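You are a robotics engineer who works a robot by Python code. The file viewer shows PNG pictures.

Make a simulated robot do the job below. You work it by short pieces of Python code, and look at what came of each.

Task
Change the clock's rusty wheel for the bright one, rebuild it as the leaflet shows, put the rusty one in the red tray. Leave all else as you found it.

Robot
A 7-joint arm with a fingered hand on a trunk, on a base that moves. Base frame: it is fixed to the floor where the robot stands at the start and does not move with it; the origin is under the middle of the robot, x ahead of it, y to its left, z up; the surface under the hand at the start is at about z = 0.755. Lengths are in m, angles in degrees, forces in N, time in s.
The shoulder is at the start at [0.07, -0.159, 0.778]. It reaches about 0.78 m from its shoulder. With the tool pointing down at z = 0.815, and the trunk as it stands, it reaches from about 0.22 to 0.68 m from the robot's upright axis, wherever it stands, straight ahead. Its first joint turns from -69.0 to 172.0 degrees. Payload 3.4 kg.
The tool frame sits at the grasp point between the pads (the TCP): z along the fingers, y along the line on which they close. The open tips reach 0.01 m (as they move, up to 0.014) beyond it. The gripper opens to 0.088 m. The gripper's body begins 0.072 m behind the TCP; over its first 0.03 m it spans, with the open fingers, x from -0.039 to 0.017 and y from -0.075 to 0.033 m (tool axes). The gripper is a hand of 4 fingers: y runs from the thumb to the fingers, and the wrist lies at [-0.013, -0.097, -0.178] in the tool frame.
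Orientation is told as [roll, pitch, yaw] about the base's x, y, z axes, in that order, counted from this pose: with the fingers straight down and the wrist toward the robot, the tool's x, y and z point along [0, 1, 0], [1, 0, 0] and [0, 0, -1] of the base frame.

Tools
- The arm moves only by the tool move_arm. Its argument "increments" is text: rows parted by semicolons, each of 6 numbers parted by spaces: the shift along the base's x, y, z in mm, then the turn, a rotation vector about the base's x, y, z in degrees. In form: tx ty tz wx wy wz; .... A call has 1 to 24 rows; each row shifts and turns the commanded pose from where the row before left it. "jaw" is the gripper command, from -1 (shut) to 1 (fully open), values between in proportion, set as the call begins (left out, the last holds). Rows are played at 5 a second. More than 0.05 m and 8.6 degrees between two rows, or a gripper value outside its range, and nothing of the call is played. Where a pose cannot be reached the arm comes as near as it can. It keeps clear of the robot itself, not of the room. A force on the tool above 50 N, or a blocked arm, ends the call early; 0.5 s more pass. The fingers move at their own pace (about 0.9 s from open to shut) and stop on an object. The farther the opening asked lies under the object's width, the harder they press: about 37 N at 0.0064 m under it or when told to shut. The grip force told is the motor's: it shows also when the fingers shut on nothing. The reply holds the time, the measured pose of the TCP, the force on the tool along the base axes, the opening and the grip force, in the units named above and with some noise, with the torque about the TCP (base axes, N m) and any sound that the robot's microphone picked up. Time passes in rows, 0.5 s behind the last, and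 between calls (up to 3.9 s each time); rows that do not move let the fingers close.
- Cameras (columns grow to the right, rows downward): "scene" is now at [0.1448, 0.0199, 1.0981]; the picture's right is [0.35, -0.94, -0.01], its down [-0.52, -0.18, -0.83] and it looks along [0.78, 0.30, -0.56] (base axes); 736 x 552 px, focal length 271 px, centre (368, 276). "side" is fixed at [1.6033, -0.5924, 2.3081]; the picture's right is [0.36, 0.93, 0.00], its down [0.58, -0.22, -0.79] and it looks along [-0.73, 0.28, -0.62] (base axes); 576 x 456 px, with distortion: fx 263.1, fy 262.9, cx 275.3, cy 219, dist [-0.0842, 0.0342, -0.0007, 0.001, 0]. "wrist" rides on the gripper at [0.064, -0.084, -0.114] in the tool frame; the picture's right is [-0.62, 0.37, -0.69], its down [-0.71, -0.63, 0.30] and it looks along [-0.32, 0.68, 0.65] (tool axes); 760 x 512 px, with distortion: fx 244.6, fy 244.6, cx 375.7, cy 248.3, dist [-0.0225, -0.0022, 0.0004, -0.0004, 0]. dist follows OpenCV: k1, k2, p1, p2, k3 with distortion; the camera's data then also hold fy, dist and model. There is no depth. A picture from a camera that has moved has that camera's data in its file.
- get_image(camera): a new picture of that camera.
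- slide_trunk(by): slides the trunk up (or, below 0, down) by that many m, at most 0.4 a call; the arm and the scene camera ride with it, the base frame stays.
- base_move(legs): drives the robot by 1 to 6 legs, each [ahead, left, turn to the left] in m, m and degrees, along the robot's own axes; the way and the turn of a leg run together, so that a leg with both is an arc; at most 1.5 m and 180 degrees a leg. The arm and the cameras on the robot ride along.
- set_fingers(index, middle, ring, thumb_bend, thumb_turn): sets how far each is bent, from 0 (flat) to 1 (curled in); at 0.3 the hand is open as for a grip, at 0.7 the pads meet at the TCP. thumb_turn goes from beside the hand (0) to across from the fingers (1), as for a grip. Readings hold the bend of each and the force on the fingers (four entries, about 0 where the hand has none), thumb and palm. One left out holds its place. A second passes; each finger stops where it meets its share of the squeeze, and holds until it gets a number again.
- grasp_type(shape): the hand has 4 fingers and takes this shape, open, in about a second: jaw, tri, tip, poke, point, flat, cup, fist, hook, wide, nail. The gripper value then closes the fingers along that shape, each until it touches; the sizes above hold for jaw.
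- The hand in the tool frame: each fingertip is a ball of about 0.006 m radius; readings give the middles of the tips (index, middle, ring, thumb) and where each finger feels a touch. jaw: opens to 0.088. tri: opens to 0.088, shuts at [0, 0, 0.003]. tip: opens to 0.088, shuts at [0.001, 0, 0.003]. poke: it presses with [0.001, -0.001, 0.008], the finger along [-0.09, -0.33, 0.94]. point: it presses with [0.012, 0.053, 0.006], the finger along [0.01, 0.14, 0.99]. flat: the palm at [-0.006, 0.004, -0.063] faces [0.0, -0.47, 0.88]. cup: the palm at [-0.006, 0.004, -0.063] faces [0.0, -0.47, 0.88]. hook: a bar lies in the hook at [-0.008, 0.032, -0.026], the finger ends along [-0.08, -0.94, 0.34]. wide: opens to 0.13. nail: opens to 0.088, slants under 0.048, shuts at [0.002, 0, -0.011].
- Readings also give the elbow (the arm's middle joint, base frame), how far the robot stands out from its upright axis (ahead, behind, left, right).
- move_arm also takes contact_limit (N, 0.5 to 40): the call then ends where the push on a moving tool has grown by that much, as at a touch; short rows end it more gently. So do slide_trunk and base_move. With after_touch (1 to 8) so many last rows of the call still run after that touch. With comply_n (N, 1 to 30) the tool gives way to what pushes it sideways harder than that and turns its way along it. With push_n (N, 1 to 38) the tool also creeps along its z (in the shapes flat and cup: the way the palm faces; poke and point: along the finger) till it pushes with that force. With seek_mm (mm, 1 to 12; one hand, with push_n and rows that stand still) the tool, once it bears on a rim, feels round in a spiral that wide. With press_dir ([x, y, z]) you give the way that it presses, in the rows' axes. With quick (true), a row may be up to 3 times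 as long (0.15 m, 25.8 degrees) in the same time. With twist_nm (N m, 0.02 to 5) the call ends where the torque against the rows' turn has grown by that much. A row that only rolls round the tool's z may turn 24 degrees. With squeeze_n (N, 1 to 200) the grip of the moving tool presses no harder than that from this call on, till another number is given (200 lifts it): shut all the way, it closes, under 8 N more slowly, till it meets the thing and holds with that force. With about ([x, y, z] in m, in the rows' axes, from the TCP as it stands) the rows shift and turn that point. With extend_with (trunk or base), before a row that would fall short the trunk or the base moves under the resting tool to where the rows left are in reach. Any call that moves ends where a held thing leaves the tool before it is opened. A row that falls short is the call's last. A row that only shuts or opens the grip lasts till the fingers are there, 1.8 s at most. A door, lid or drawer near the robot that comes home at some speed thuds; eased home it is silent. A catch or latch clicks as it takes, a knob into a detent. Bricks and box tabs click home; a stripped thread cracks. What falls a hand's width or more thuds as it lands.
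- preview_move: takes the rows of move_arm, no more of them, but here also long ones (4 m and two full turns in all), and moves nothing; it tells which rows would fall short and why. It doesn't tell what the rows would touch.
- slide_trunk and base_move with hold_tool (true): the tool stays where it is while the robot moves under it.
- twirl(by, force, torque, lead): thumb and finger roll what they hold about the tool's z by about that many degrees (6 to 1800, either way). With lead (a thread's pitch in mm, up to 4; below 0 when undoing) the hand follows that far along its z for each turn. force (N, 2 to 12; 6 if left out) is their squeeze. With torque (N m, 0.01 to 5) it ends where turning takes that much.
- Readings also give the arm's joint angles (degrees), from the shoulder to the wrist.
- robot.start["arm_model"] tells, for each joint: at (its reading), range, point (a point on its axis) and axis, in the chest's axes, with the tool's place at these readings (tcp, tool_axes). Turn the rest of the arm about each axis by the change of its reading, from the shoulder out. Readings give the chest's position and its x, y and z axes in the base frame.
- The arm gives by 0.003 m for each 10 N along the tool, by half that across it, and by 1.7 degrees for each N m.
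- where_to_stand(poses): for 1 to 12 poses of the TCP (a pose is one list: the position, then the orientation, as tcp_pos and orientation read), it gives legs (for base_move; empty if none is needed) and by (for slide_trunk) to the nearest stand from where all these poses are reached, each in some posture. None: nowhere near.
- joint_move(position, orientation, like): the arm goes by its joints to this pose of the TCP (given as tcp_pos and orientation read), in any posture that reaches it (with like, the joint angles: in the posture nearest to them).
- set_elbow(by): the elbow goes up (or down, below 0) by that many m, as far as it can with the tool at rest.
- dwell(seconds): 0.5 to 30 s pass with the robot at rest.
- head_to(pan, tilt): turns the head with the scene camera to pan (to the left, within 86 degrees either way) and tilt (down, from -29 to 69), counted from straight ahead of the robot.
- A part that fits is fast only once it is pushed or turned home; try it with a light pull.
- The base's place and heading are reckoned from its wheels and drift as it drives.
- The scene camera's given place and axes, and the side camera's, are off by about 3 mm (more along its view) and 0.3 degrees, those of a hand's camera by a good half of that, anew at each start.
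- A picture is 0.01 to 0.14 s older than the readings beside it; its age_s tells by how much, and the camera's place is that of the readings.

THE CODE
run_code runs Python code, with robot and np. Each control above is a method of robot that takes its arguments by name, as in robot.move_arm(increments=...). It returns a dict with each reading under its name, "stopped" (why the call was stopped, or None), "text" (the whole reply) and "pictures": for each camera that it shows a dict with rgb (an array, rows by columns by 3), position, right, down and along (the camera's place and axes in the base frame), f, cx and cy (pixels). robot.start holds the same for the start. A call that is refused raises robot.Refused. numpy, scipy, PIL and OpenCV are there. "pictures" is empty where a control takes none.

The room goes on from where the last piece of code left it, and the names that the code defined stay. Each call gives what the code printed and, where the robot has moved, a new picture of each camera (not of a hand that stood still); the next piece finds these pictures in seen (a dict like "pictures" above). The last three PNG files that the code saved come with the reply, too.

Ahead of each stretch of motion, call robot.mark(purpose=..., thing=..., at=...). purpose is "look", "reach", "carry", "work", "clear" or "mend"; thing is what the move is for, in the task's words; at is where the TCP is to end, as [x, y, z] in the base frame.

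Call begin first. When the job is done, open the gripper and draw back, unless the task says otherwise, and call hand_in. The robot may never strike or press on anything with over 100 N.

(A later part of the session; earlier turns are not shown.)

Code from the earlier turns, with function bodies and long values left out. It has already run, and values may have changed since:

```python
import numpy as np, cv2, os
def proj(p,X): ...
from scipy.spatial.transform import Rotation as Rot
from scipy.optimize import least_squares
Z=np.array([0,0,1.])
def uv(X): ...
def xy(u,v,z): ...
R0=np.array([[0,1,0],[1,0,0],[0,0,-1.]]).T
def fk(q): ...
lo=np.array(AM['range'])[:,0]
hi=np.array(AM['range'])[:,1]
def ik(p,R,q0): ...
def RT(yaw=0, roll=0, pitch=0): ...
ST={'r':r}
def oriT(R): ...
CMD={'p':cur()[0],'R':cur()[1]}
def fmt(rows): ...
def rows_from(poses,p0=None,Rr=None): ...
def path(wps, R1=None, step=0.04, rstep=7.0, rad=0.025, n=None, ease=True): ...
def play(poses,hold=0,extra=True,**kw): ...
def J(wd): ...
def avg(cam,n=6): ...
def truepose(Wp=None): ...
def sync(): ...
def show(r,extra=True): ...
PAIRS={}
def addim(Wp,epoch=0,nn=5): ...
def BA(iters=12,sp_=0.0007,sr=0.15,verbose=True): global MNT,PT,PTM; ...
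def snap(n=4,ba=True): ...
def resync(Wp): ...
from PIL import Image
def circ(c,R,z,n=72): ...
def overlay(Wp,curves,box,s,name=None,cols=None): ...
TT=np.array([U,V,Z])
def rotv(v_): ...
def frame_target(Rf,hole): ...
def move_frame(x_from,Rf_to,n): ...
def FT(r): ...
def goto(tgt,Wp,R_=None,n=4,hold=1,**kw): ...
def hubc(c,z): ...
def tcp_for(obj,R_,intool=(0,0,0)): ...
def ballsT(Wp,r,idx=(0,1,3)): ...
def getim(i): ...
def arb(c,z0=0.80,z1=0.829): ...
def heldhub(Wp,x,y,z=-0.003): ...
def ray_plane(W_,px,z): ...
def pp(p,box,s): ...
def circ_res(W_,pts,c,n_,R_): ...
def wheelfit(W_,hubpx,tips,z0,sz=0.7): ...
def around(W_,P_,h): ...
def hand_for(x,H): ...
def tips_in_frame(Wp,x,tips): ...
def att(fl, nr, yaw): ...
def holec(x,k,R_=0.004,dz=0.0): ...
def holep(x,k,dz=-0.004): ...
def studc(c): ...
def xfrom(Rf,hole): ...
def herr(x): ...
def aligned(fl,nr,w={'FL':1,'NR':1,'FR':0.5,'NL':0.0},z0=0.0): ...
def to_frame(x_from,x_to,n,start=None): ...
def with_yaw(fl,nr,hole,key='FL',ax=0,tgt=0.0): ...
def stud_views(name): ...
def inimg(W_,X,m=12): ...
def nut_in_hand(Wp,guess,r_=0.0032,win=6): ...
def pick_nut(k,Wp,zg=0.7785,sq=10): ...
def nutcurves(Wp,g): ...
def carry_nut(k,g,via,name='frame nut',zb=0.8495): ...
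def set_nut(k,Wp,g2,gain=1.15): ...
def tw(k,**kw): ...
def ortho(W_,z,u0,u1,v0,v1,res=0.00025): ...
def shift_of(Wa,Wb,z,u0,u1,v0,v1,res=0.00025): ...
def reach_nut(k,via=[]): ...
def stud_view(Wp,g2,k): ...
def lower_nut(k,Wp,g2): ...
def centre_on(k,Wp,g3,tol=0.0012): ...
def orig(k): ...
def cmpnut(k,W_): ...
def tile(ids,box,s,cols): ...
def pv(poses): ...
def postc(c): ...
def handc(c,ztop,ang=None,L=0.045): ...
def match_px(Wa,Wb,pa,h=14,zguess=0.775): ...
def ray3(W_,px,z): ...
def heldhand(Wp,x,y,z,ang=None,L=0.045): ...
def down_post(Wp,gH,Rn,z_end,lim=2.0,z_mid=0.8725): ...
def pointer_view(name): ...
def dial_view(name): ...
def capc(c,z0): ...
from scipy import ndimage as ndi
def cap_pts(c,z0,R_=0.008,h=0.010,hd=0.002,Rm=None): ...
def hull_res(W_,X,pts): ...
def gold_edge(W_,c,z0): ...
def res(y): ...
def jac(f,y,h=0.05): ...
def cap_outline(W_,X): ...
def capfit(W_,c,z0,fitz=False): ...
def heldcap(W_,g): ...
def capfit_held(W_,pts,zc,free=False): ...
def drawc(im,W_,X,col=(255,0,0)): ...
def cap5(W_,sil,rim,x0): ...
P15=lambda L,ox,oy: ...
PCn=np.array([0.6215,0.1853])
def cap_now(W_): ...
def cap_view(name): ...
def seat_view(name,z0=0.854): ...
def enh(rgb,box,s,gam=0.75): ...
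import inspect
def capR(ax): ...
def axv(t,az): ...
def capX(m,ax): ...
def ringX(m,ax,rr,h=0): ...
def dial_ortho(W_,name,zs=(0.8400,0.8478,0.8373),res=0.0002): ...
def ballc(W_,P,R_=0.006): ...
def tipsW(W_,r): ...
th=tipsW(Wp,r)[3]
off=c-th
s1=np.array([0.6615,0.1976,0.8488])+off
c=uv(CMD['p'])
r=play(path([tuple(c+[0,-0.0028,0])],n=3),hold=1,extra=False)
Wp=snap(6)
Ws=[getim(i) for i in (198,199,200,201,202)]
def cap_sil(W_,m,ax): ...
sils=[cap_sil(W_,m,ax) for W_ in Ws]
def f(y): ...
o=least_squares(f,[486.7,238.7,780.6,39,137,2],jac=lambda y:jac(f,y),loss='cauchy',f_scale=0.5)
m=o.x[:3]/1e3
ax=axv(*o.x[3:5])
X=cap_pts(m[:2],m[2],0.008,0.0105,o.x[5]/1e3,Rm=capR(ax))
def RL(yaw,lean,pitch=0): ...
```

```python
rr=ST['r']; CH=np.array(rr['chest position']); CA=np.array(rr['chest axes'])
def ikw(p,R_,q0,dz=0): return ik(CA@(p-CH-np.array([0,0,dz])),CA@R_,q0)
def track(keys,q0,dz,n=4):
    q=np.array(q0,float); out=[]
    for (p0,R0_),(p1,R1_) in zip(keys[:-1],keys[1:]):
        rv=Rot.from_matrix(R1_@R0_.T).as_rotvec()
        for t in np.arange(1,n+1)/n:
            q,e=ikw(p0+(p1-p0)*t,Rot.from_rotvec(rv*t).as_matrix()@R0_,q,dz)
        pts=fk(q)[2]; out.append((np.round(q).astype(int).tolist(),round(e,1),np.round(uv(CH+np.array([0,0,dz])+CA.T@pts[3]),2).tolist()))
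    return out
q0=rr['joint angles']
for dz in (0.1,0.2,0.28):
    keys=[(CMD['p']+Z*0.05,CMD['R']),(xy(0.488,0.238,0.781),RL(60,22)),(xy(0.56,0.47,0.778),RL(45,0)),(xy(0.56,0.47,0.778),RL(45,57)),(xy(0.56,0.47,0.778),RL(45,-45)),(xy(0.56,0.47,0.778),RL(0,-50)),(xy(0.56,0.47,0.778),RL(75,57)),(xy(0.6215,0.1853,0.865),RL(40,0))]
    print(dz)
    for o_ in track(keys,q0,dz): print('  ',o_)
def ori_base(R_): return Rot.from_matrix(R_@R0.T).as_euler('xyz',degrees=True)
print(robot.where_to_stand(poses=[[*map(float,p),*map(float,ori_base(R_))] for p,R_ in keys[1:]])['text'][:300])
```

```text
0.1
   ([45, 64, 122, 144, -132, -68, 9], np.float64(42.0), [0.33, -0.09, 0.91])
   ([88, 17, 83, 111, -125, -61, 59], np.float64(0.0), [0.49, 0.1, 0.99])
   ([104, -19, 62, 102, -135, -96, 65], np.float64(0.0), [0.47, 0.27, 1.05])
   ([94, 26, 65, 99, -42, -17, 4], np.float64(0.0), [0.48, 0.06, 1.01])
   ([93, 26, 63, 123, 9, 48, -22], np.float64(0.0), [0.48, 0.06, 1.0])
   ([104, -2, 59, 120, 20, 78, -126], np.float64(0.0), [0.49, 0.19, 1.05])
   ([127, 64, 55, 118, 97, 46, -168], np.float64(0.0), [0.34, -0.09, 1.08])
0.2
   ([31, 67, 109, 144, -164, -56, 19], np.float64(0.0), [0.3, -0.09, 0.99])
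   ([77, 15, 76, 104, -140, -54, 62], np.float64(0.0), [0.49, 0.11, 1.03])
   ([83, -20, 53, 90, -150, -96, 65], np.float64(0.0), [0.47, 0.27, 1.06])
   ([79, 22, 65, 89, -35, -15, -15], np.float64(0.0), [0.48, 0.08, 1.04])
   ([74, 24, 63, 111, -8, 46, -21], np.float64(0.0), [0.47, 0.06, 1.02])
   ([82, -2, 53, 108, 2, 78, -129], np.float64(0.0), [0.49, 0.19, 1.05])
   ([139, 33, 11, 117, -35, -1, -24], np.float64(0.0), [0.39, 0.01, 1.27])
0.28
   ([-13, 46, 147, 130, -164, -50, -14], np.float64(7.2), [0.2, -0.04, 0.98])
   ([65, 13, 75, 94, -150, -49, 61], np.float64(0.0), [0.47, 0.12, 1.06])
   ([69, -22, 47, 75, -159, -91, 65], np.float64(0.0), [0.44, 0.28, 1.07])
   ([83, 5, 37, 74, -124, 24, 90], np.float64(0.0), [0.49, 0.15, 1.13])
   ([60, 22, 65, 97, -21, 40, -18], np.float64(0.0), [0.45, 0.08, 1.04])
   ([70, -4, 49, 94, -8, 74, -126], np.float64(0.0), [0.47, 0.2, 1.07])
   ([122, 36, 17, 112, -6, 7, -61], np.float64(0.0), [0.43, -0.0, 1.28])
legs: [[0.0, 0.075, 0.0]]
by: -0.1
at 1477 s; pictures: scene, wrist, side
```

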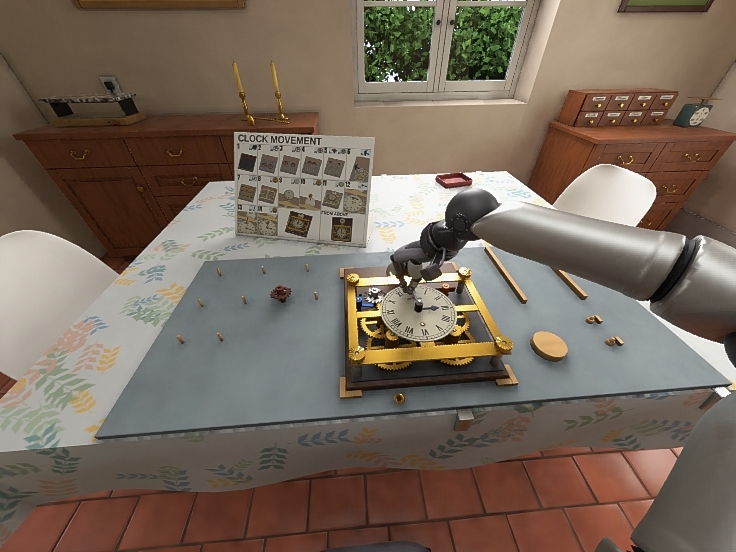

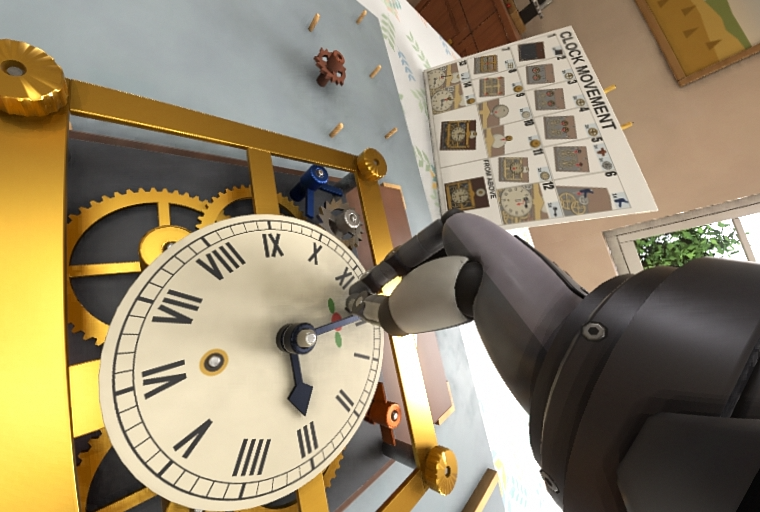

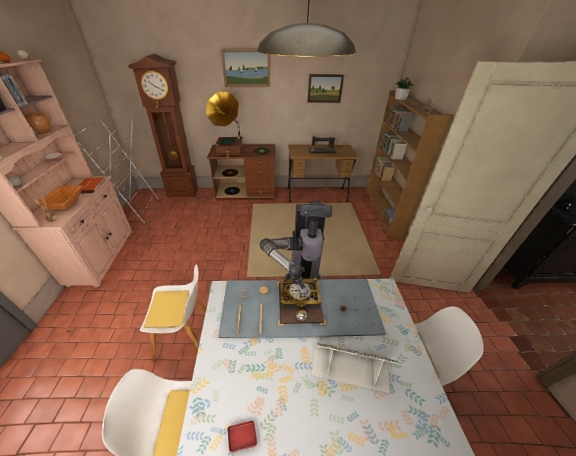

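```python
def track2(keys,q0,d,n=5,verbose=True):
    q=np.array(q0,float); out=[]; sh=TT.T@np.array(d,float)
    for (p0,R0_),(p1,R1_) in zip(keys[:-1],keys[1:]):
        rv=Rot.from_matrix(R1_@R0_.T).as_rotvec()
        for t in np.arange(1,n+1)/n:
            p=p0+(p1-p0)*t; R_=Rot.from_rotvec(rv*t).as_matrix()@R0_
            pc,Rc=CA@(p-CH-sh),CA@R_; qa=q.copy()
            def f(x):
                t_,Rr,pts=fk(x); return np.r_[(t_-pc)*1000,Rot.from_matrix(Rr@Rc.T).as_rotvec()*300,0.01*(x-qa),0.1*((x-(lo+hi)/2)/(hi-lo)*2)**5]
            o=least_squares(f,np.clip(q,lo+.5,hi-.5),bounds=(lo,hi),max_nfev=30); q=o.x; e=np.linalg.norm(o.fun[:6])
        pts=fk(q)[2]; print('  ',np.round(q).astype(int).tolist(),round(float(e),1),'elbow',np.round(uv(CH+sh+CA.T@pts[3]),2),'wrist',np.round(uv(CH+sh+CA.T@pts[5]),2))
keys=[(CMD['p']+Z*0.05,CMD['R']),(xy(0.55,0.22,0.89),RL(50,10)),(xy(0.488,0.238,0.781),RL(60,22)),(xy(0.54,0.46,0.778),RL(60,60)),(xy(0.54,0.46,0.778),RL(60,-25)),(xy(0.54,0.46,0.778),RL(60,50)),(xy(0.54,0.46,0.778),RL(40,0)),(xy(0.6215,0.1853,0.865),RL(40,0)),(xy(0.7368,0.4662,0.805),RL(30,0))]
for d in ((-0.1,0,0),(-0.1,0.12,0),(-0.15,0.12,0),(-0.1,0.2,0)):
    print(d); track2(keys,q0,d)
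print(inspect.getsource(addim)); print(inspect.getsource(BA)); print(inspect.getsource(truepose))
```

```text
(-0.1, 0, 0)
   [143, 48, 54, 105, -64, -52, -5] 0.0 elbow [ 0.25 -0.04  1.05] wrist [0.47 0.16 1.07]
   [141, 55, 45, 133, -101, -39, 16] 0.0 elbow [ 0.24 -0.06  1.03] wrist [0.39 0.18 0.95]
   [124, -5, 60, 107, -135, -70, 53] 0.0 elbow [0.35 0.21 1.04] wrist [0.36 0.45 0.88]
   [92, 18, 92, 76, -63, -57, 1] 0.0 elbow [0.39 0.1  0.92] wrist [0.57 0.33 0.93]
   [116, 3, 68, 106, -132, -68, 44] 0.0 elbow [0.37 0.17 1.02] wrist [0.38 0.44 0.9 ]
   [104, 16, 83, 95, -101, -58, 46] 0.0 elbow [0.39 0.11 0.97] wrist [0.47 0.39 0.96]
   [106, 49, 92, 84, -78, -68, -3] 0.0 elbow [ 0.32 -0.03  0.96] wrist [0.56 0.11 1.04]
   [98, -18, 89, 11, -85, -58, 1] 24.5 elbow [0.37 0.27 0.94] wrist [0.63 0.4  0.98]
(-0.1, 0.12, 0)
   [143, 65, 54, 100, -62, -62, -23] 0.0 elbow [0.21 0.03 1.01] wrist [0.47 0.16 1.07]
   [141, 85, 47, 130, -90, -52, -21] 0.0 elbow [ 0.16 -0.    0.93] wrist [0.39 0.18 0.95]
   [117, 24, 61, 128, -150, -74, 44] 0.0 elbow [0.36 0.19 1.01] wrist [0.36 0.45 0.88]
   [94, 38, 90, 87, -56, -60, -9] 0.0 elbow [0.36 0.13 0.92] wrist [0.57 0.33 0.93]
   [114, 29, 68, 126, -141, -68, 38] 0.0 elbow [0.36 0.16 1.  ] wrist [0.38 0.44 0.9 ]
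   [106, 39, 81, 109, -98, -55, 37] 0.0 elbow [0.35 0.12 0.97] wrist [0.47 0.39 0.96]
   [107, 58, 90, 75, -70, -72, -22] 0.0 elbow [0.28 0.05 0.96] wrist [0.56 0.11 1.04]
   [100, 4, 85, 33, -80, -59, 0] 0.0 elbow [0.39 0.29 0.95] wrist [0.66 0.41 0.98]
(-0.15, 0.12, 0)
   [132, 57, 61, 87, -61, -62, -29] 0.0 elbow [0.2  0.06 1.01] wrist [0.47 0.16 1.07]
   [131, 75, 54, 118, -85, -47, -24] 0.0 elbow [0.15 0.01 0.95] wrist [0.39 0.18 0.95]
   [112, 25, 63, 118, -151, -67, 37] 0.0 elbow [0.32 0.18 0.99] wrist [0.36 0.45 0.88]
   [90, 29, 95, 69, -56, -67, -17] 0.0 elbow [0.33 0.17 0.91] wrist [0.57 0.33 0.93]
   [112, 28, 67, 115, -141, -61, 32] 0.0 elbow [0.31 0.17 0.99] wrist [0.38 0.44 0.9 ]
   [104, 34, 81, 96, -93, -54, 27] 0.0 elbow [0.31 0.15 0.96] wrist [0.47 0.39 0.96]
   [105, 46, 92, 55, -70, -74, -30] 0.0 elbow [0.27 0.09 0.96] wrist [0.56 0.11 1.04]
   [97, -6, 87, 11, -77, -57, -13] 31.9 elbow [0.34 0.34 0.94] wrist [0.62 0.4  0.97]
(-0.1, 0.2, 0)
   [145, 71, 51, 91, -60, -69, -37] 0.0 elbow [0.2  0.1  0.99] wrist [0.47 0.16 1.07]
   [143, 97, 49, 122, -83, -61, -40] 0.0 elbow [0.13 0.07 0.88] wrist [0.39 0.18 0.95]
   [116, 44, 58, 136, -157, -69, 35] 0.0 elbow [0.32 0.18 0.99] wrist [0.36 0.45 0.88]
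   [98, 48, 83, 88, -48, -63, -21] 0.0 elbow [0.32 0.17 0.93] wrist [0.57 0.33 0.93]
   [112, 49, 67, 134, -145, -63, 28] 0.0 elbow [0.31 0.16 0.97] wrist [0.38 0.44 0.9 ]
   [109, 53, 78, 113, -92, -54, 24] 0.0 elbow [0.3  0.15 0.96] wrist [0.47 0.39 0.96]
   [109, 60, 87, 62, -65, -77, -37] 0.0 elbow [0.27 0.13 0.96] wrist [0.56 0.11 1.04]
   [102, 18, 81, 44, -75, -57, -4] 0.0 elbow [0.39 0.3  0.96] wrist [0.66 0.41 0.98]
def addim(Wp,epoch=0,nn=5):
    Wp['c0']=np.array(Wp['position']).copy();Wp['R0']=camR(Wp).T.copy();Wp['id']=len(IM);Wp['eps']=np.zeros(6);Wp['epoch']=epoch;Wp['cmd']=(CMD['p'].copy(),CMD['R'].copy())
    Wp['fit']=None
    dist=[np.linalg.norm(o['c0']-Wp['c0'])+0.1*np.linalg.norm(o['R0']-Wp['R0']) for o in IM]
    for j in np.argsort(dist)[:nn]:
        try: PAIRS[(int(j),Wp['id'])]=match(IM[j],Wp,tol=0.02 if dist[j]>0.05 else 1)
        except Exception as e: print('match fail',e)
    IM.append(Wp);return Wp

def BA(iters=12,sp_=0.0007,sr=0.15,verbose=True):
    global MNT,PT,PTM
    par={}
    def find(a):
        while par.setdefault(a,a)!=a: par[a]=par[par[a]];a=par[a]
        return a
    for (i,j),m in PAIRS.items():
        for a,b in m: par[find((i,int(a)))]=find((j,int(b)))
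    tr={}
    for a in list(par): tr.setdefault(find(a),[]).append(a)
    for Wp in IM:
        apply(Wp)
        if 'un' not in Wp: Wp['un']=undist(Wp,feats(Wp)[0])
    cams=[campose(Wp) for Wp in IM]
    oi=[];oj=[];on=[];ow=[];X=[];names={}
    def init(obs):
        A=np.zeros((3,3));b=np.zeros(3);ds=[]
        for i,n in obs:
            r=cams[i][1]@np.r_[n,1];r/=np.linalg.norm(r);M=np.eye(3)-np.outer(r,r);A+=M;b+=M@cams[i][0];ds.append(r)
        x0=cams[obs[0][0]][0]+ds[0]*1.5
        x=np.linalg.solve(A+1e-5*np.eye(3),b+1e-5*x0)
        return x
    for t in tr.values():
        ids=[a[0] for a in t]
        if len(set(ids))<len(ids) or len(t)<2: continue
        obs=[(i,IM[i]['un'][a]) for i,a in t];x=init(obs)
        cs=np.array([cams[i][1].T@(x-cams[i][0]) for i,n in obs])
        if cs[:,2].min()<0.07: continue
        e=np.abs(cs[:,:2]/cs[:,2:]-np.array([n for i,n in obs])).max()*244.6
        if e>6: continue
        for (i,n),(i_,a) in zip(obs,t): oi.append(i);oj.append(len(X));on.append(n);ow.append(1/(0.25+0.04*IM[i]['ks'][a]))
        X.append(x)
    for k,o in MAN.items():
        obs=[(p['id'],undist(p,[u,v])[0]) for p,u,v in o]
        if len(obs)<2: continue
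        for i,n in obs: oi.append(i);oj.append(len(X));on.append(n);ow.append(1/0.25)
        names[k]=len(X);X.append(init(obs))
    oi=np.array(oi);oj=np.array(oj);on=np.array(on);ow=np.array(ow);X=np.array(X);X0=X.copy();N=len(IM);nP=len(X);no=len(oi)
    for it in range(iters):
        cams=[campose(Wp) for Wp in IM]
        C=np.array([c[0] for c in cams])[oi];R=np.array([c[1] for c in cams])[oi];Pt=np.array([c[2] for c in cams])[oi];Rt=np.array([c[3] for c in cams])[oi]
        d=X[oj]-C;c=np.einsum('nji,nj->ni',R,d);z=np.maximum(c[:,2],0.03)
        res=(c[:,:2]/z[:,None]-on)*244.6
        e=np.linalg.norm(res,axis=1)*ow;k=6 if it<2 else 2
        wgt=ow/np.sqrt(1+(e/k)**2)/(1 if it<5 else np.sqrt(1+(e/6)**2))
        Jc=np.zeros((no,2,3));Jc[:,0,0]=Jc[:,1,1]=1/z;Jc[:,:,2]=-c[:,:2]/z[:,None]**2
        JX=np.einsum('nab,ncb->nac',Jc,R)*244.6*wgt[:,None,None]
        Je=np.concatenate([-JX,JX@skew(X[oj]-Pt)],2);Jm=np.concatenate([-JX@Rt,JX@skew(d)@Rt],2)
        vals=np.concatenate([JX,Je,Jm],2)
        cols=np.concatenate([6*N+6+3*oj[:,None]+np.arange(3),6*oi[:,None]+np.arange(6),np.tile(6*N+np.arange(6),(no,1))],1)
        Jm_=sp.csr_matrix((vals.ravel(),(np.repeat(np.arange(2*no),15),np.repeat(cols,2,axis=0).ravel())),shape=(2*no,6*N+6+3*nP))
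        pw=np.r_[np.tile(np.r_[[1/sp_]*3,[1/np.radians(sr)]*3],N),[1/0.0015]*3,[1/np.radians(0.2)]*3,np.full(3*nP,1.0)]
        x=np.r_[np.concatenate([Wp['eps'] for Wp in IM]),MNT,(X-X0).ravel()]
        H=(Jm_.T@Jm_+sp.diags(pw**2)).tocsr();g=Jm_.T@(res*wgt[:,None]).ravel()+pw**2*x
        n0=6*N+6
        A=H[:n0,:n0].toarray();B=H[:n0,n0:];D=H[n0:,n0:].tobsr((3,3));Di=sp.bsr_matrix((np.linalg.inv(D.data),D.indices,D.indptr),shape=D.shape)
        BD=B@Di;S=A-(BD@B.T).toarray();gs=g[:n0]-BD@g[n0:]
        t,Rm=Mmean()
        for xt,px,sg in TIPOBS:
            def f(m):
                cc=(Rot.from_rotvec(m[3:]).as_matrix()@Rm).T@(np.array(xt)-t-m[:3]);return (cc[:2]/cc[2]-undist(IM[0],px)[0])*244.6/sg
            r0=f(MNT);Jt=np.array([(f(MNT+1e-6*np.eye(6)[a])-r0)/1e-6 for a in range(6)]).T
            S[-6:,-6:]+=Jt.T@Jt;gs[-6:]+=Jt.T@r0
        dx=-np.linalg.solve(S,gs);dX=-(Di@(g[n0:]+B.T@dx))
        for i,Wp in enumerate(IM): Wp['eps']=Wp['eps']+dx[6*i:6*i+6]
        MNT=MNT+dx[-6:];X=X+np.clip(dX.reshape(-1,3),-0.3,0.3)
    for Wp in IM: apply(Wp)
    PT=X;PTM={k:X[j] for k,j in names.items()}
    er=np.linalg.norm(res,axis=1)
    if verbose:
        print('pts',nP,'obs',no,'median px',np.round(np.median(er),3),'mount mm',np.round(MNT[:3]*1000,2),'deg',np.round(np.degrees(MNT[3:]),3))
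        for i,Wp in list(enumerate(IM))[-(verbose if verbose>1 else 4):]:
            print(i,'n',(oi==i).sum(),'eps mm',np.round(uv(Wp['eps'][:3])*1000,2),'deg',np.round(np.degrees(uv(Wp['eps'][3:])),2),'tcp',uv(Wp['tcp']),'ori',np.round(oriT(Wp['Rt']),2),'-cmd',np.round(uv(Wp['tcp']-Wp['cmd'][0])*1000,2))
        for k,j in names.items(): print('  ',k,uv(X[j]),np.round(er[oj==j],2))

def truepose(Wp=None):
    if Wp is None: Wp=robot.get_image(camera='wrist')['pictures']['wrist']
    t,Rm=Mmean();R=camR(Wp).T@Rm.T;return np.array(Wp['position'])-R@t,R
at 1477 s; pictures: none, as the robot has not moved
```

```python
robot.mark(purpose='mend',thing='cap lying upside down on the mat',at=[float(x) for x in xy(0.488,0.238,0.782)])
c=uv(CMD['p'])
r=play(path([tuple(c+[0,0.003,0.006]),tuple(c+[0,0.004,0.050])],n=4,rad=0.004),extra=False)
p_before,R_before=truepose(); b0=r['robot x, y, heading']
r=robot.base_move(legs=[[-0.10,0.12,0]]); show(r); print(b0,r['robot x, y, heading'])
sync()
src=inspect.getsource(BA).replace("np.tile(np.r_[[1/sp_]*3,[1/np.radians(sr)]*3],N)","np.concatenate([np.r_[[1/sp_]*3,[1/np.radians(sr)]*3]/W_.get('loose',1) for W_ in IM])")
assert 'loose' in src
exec(src,globals())
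FIX={'R':np.eye(3),'t':np.zeros(3)}
_avg0,_truepose0=avg,truepose
def avg(cam,n=6):
    q=_avg0(cam,n); q['position']=FIX['R']@np.array(q['position'])+FIX['t']
    for k in ('right','down','along'): q[k]=FIX['R']@np.array(q[k])
    return q
def truepose(Wp=None):
    p,R=_truepose0(Wp); return FIX['R']@p+FIX['t'],FIX['R']@R
Wp=avg('wrist',8); Wp['loose']=20; addim(Wp,nn=10); BA(iters=12,verbose=2)
print([ (k,len(v_)) for k,v_ in PAIRS.items() if k[1]==Wp['id']])
```

```text
t 1478.1 uvz [0.6661 0.2029 0.9   ] ori [-0.08  4.14 40.07] F [ 0.09  0.03 -0.3 ] T [ 0.016 -0.015 -0.01 ] w 0.0002 gf 8.4 stop None
t 1479.8 uvz [0.5595 0.3253 0.8981] ori [-0.13  4.07 40.04] F [-1.02  0.17 -0.2 ] T [ 0.008 -0.05   0.   ] w 0.0002 gf 8.1 stop None
   cmd [0.6652 0.2033 0.9004] tips [[0.0022, 0.0003, 0.0033], [-0.0077, -0.0015, -0.049], [-0.0214, -0.0028, -0.0549], [-0.0007, -0.0057, 0.0019]] ff [0.1, 0.0, 0.0, 0.0, 0.0, 0.0] q [140.6, 45.6, 56.4, 95.6, -57.5, -60.3, 1.4]
[0.246, 0.2356, -19.2] [0.19, 0.3853, -19.1]
pts 21604 obs 91044 median px 0.198 mount mm [ 1.02 -1.16 -2.04] deg [-0.039 -0.024  0.181]
205 n 716 eps mm [ 0.56 -0.19 -0.62] deg [-0.01  0.02  0.09] tcp [0.6668 0.2    0.8498] ori [-0.03  4.12 40.09] -cmd [ 1.56  0.71 -0.61]
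206 n 224 eps mm [ 3.7  -2.36  2.11] deg [0.05 0.12 0.05] tcp [0.5632 0.3229 0.9002] ori [-0.01  4.13 40.1 ] -cmd [ 3.7  -2.36  2.11]
   nutFL [0.7112 0.3026 0.8474] [0.19 0.17 0.1 ]
   nutFR [0.7119 0.0663 0.8479] [0.21 0.13 0.11 0.04]
   anchor [0.6673 0.294  0.8281] [0.09 0.27 0.14]
   rusty [0.6914 0.2582 0.8276] [0.03 0.2  0.13]
   fly [0.6917 0.1078 0.8275] [0.04 0.11 0.09]
   bright [0.7359 0.3901 0.8079] [0.16 0.18 0.08]
   pin1 [0.7362 0.4657 0.7866] [0.29 0.41 0.12 0.4 ]
   nutNL [0.5304 0.3017 0.8487] [0.23 0.2 ]
   restF [ 0.6231 -0.186   0.7819] [0.05 0.04]
   restN [ 0.5682 -0.1854  0.783 ] [0.09 0.29 0.25]
[((150, 206), 318), ((21, 206), 246), ((26, 206), 234), ((146, 206), 218), ((25, 206), 234), ((24, 206), 231), ((147, 206), 227), ((23, 206), 233), ((22, 206), 236), ((148, 206), 247)]
at 1480 s; pictures: scene, wrist, side
```

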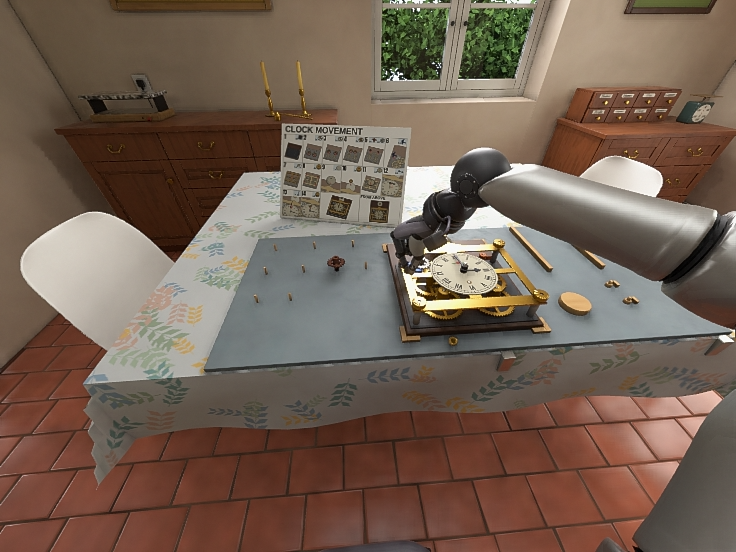

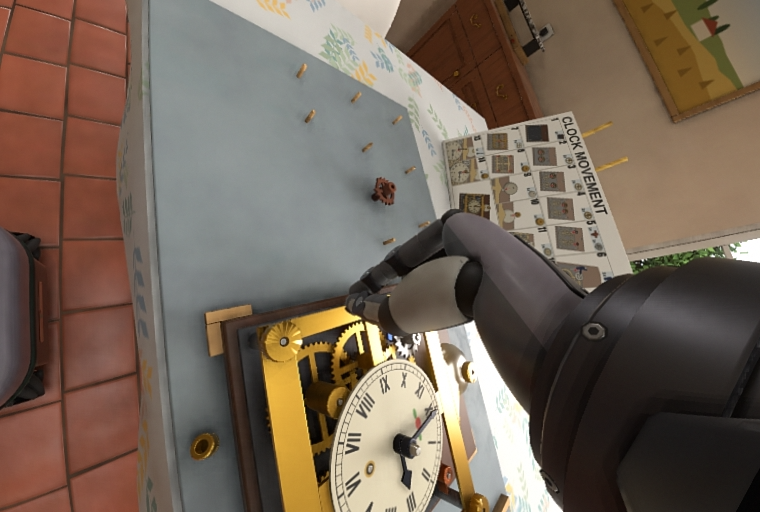

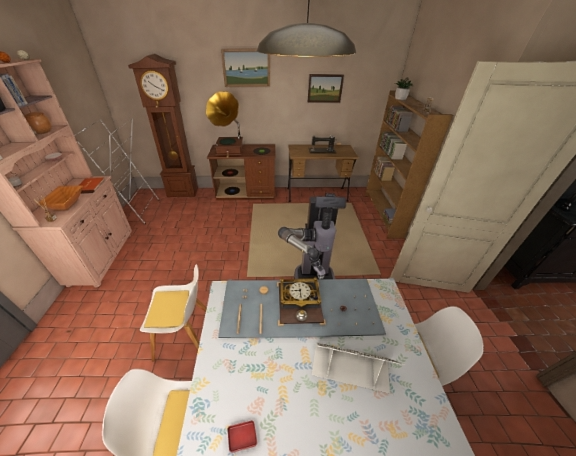

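```python
FIX['t']=TT.T@np.array([0.0033,-0.0019,0.001])
def snap(n=4,ba=True,loose=2.5):
    Wp=avg('wrist',n);Wp['loose']=loose;addim(Wp,nn=7)
    if ba:
        BA(iters=8,verbose=False)
        print('snap',Wp['id'],'tcp',uv(Wp['tcp']),'ori',np.round(oriT(Wp['Rt']),2),'-cmd',np.round(uv(Wp['tcp']-CMD['p'])*1000,1),'eps',np.round(uv(Wp['eps'][:3])*1000,1),'n',sum(len(v_) for k,v_ in PAIRS.items() if k[1]==Wp['id']))
    return Wp
resync(Wp); W206=Wp
Ws=[getim(i) for i in (198,200,202,206)]
m=np.array([0.4866,0.239,0.780])
sils=[cap_sil(W_,m,ax) for W_ in Ws]
def f(y):
    X=cap_pts(y[:2]/1e3,y[2]/1e3,0.008,y[6]/1e3,y[5]/1e3,Rm=capR(axv(y[3],y[4])))
    return np.concatenate([hull_res(W_,X,s_) for W_,s_ in zip(Ws,sils)])
o=least_squares(f,[486.7,238.7,780.6,39,137,2,10.5],jac=lambda y:jac(f,y),loss='cauchy',f_scale=0.5); print(np.round(o.x,2),np.median(np.abs(o.fun)))
m=o.x[:3]/1e3; ax=axv(*o.x[3:5]); X=cap_pts(m[:2],m[2],0.008,o.x[6]/1e3,o.x[5]/1e3,Rm=capR(ax)); print('centre',m-ax*0.00525,'low',(X@TT.T)[:,2].min())
Image.fromarray(np.hstack([overlay(W_,[cap_outline(W_,X),ringX(m,ax,0.008),ringX(m,ax,0.0043)],around(W_,m-ax*0.005,30),10) for W_ in (Ws[0],Ws[2],Ws[3])])).save('s.png')
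```

```text
[486.83 238.54 778.89  32.01 139.36   4.75   9.79] 0.18490695250206102
centre [0.4889 0.2367 0.7744] low 0.7654659347871006
at 1480 s; pictures: s.png
```

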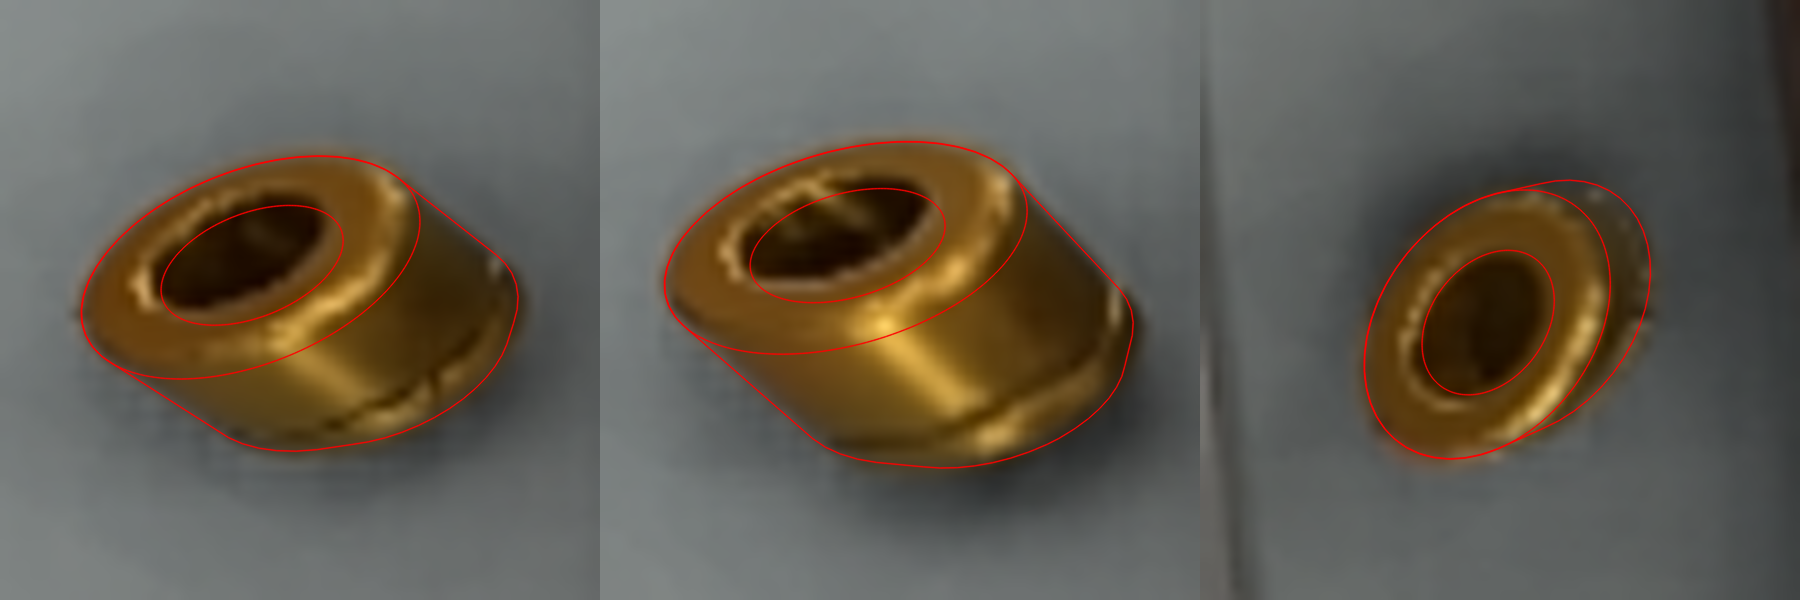

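```python
PINCH=np.array([0.0002,0.0,0.0038])
CP=m-ax*0.0035; print(CP)
RG=RL(65,19)
tg=tcp_for(CP,RG,PINCH); zt=TT@RG[:,2]; pre=tg-zt*0.03; print(tg,pre)
A=[(xy(0.50,0.27,0.885),RL(55,12)),(xy(*pre),RG),(xy(*tg),RG),(xy(*(tg+[0,0,0.018])),RG)]
for site,yaw in (((0.545,0.53),50),((0.55,0.50),55),((0.55,0.47),60)):
    B=A+[(xy(0.495,0.36,0.80),RL(62,35)),(xy(*site,0.795),RL(yaw,60)),(xy(*site,0.777),RL(yaw,72)),(xy(*site,0.778),RL(yaw,20)),(xy(*site,0.778),RL(yaw,-25)),(xy(*site,0.778),RL(yaw,-50))]
    r_=robot.preview_move(increments=fmt(rows_from(B))); print(site,yaw,r_['text'][:420],'\n')
```

```text
[0.4882 0.2373 0.7759]
[0.4879 0.2367 0.7799] [0.4791 0.2408 0.8083]
(0.545, 0.53) 50 every row is in reach
fingertips at the last pose, as now bent (base frame): [[0.688, 0.321, 0.777], [0.709, 0.28, 0.804], [0.715, 0.268, 0.796], [0.683, 0.315, 0.776]] 

(0.55, 0.5) 55 every row is in reach
fingertips at the last pose, as now bent (base frame): [[0.682, 0.291, 0.777], [0.707, 0.252, 0.804], [0.714, 0.24, 0.796], [0.678, 0.285, 0.776]] 

(0.55, 0.47) 60 every row is in reach
fingertips at the last pose, as now bent (base frame): [[0.672, 0.262, 0.777], [0.7, 0.226, 0.804], [0.708, 0.215, 0.796], [0.668, 0.256, 0.776]]
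at 1480 s; pictures: scene, wrist, side
```

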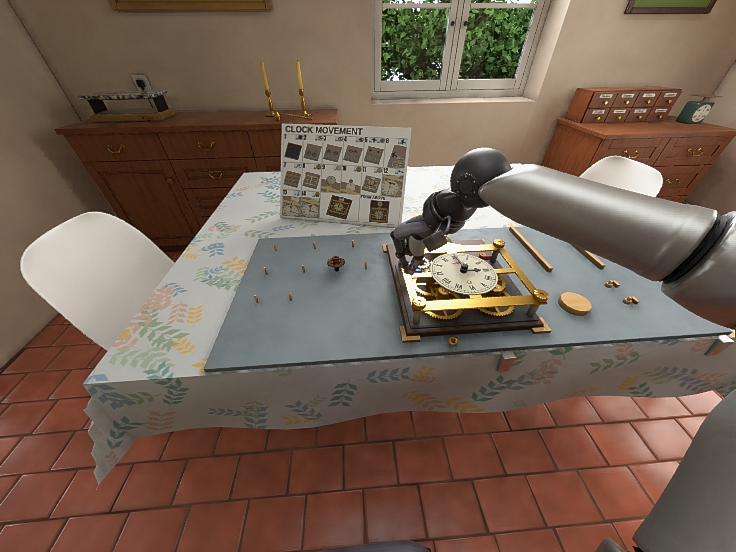

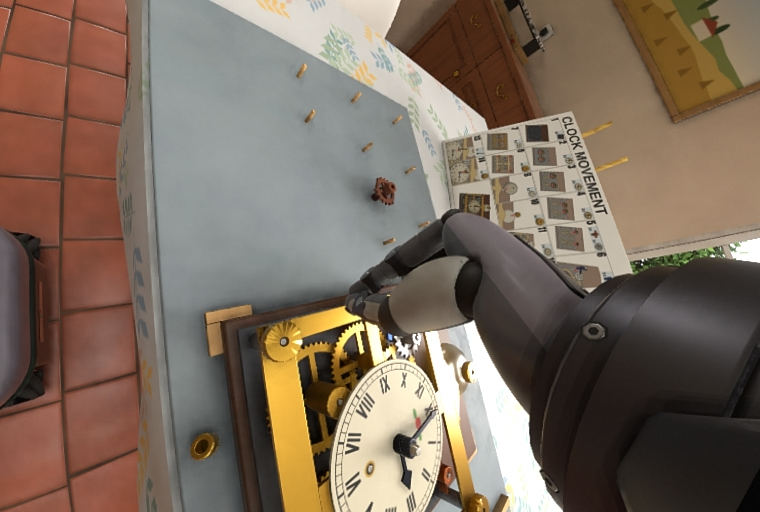

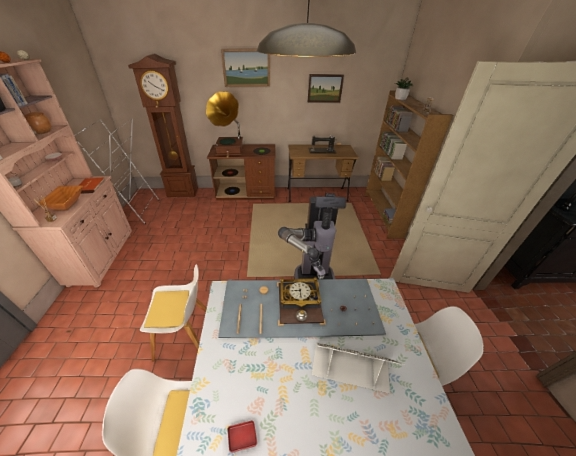

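```python
robot.mark(purpose='mend',thing='cap lying upside down on the mat',at=[float(x) for x in xy(*tg)])
pre=tg-zt*0.022
r=play(path([(0.468,0.252,0.885),(0.470,0.245,0.835),tuple(pre)],RG,n=13,rad=0.035),hold=2,jaw=J(0.027),squeeze_n=8)
Wp=snap(8); print(tipsW(Wp,r))
def fingers_view(W_,r,m,ax,name,h=45,s=10):
    X=cap_pts(m[:2],m[2],0.008,0.0098,0.004,Rm=capR(ax))
    C=[cap_outline(W_,X),ringX(m,ax,0.008)]+[ballc(W_,xy(*t)) for t in np.array(tipsW(W_,r))[[0,3]]]
    b=around(W_,(m+uv(W_['tcp']))/2,h)
    Image.fromarray(np.hstack([overlay(W_,C,b,s),overlay(W_,[],b,s)])).save(name)
fingers_view(Wp,r,m,ax,'z.png')
```

```text
t 1482.9 uvz [0.4806 0.2404 0.8013] ori [-19.2   -0.01  65.09] F [ 1.05 -0.26 -1.3 ] T [ 0.001 -0.032  0.02 ] w 0.0259 gf 0.0 stop None
   cmd [0.4814 0.2397 0.8007] tips [[-0.0003, 0.0183, 0.0028], [-0.0072, -0.0042, -0.04], [-0.0208, -0.0054, -0.0459], [0.0002, -0.0207, 0.0032]] ff [0.2, 0.0, 0.1, 0.0, 0.1, 0.0] q [148.4, 83.7, 45.2, 128.3, -79.3, -56.1, -27.3]
   > mean force: [-0.02, -0.07, -0.01]
snap 207 tcp [0.481  0.2414 0.8021] ori [-19.11  -0.01  64.93] -cmd [-0.5  1.7  1.4] eps [0.4 1.1 0.8] n 371
[array([0.4892, 0.2586, 0.7992]), array([0.4728, 0.2414, 0.8419]), array([0.4822, 0.2357, 0.8519]), array([0.4723, 0.2234, 0.7987])]
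at 1483 s; pictures: scene, wrist, side, z.png
```

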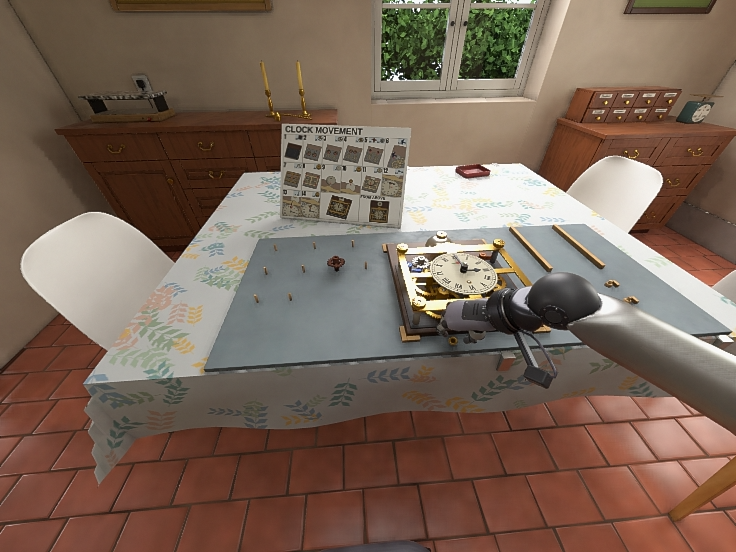

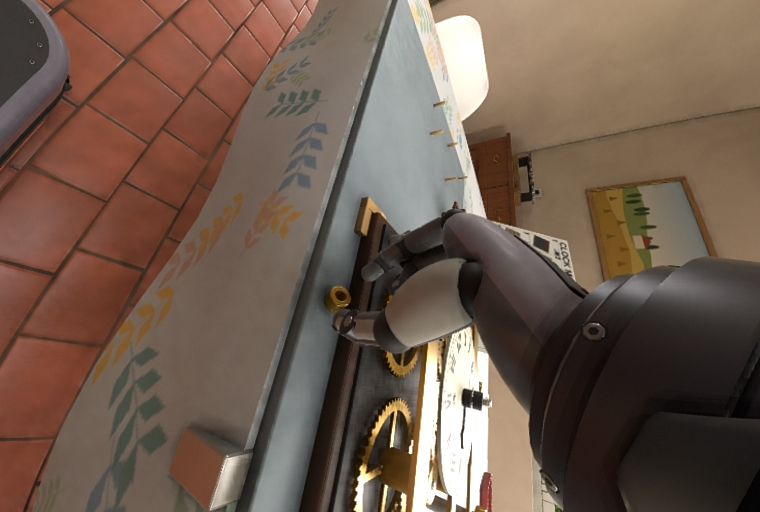

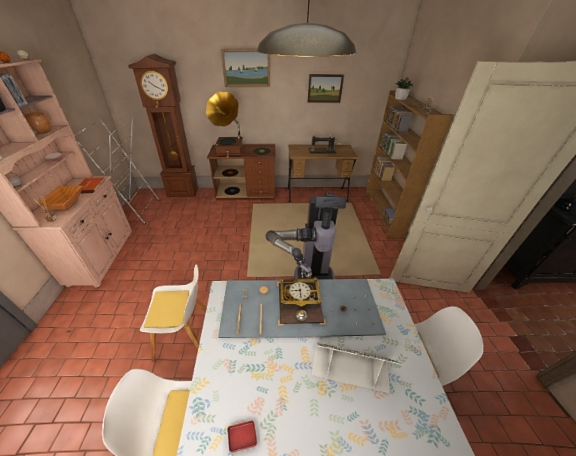

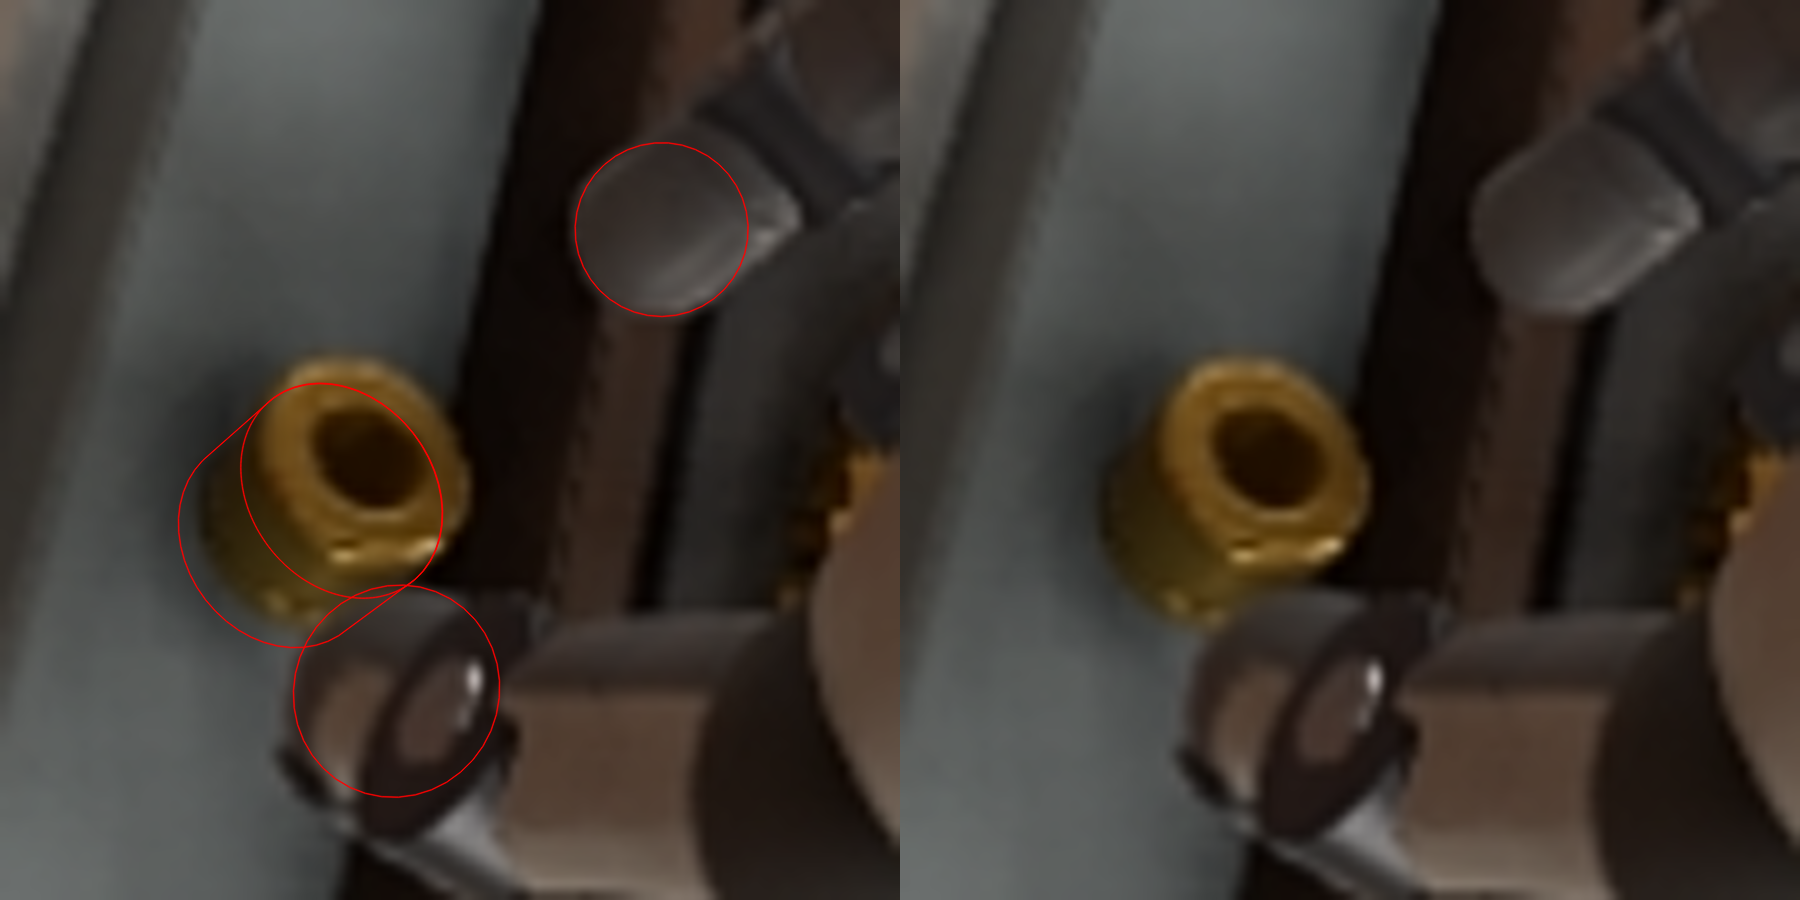

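```python
b=around(Wp,(m+uv(Wp['tcp']))/2,45); W207=Wp
s7=pp([(203,500),(215,455),(255,410),(280,375),(335,356),(390,368),(440,410),(468,470),(465,520),(440,555),(290,628),(245,605),(215,560)],b,10)
Ws=[getim(i) for i in (198,200,202,206)]+[W207]; sl=sils+[np.repeat(s7,4,0)]
bo7=pp([(372,457)],b,10)
def f(y):
    a3=axv(y[3],y[4]); X=cap_pts(y[:2]/1e3,y[2]/1e3,0.008,y[6]/1e3,y[5]/1e3,Rm=capR(a3))
    return np.concatenate([hull_res(W_,X,s_) for W_,s_ in zip(Ws,sl)]+[2*(proj(W207,xy(*(y[:3]/1e3+a3*0.0006)))-bo7).ravel()])
o=least_squares(f,[486.7,238.7,780.6,35,137,3,10],jac=lambda y:jac(f,y),loss='cauchy',f_scale=0.5); print(np.round(o.x,2),np.median(np.abs(o.fun)))
m=o.x[:3]/1e3; ax=axv(*o.x[3:5]); X=cap_pts(m[:2],m[2],0.008,o.x[6]/1e3,o.x[5]/1e3,Rm=capR(ax)); print('pinch',m-ax*0.0037,'low',(X@TT.T)[:,2].min())
Image.fromarray(np.hstack([overlay(W_,[cap_outline(W_,X),ringX(m,ax,0.008),ringX(m,ax,0.0043,-0.0006)],around(W_,m-ax*0.005,30),10) for W_ in (Ws[0],Ws[3],Ws[4])])).save('s.png')
```

```text
[486.81 238.57 778.91  33.67 139.09   5.     9.76] 0.2862118547494106
pinch [0.4884 0.2372 0.7758] low 0.7654645989283159
at 1483 s; pictures: s.png
```

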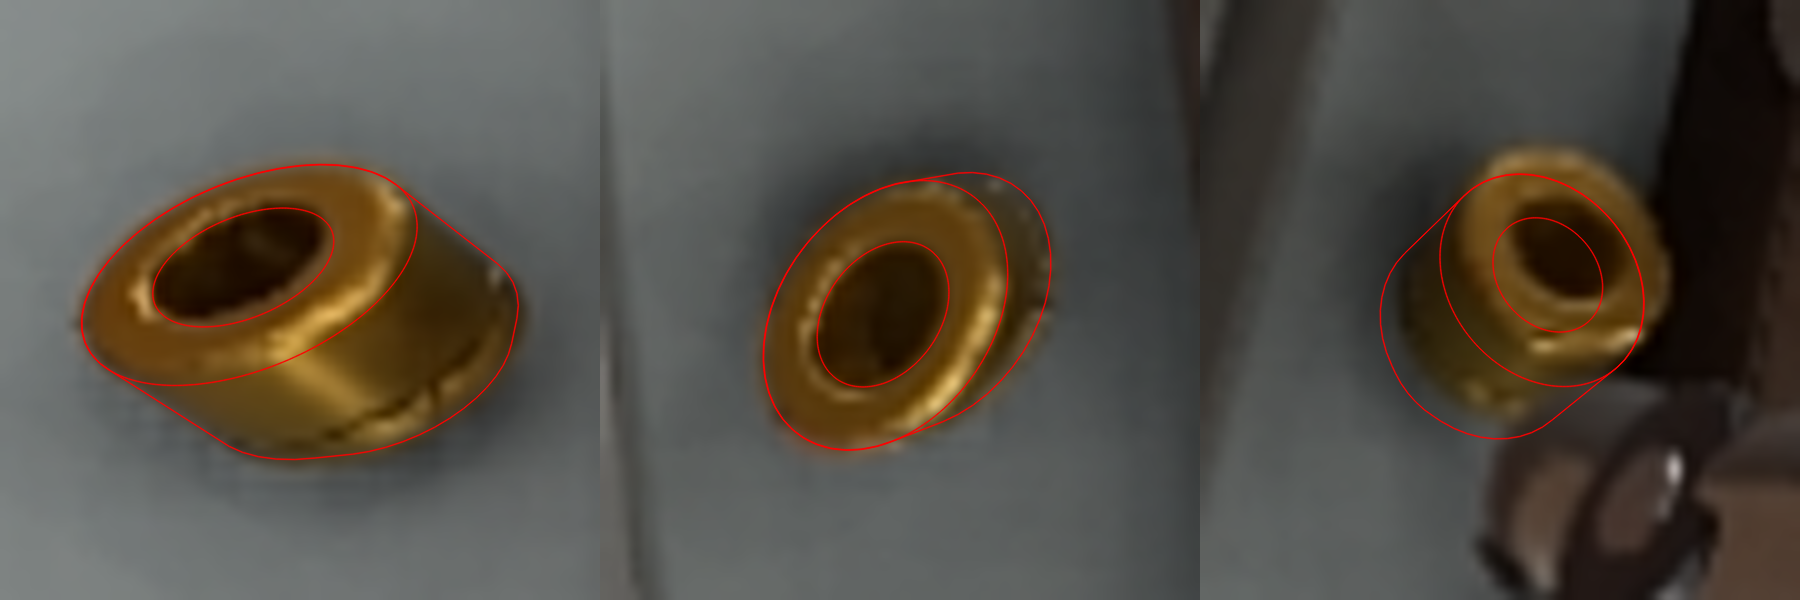

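```python
sl=[s_[::3] for s_ in sils]+[np.repeat(s7,8,0)]
o=least_squares(f,[486.7,238.7,781,35,137,3,10],jac=lambda y:jac(f,y)); print(np.round(o.x,2),np.median(np.abs(o.fun)))
m=o.x[:3]/1e3; ax=axv(*o.x[3:5]); X=cap_pts(m[:2],m[2],0.008,o.x[6]/1e3,o.x[5]/1e3,Rm=capR(ax)); print('pinch',m-ax*0.0037,'low',(X@TT.T)[:,2].min())
Image.fromarray(np.hstack([overlay(W_,[cap_outline(W_,X),ringX(m,ax,0.008),ringX(m,ax,0.0043,-0.0006)],around(W_,m-ax*0.005,30),10) for W_ in (Ws[0],Ws[3],Ws[4])])).save('s.png')
S=avg('scene',12); q=proj(S,xy(*m))[0]; bs=(int(q[0])-22,int(q[1])-26,int(q[0])+26,int(q[1])+22)
C=[cap_outline(S,X)]+[ballc(S,xy(*t)) for t in np.array(tipsW(Wp,r))[[0,3]]]
Image.fromarray(np.hstack([overlay(S,C,bs,18),enh(S['rgb'],bs,18)])).save('z.png')
# does the clock line up in this wrist picture?
C=handc(PCn,0.8533)+postc(PCn)+[circ(PCn,0.0685,0.8373),np.array([xy(0.509,v_,0.7677) for v_ in np.linspace(0.1,0.3,20)]),np.array([xy(0.473,v_,0.7677) for v_ in np.linspace(0.1,0.4,20)])]
overlay(Wp,C,(250,170,530,470),4,'w.png');
```

```text
[485.95 240.26 780.27  46.66 133.65   7.1    9.46] 0.7663922943174342
pinch [0.4878 0.2383 0.7777] low 0.7671703699475843
at 1483 s; pictures: s.png, z.png, w.png
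```

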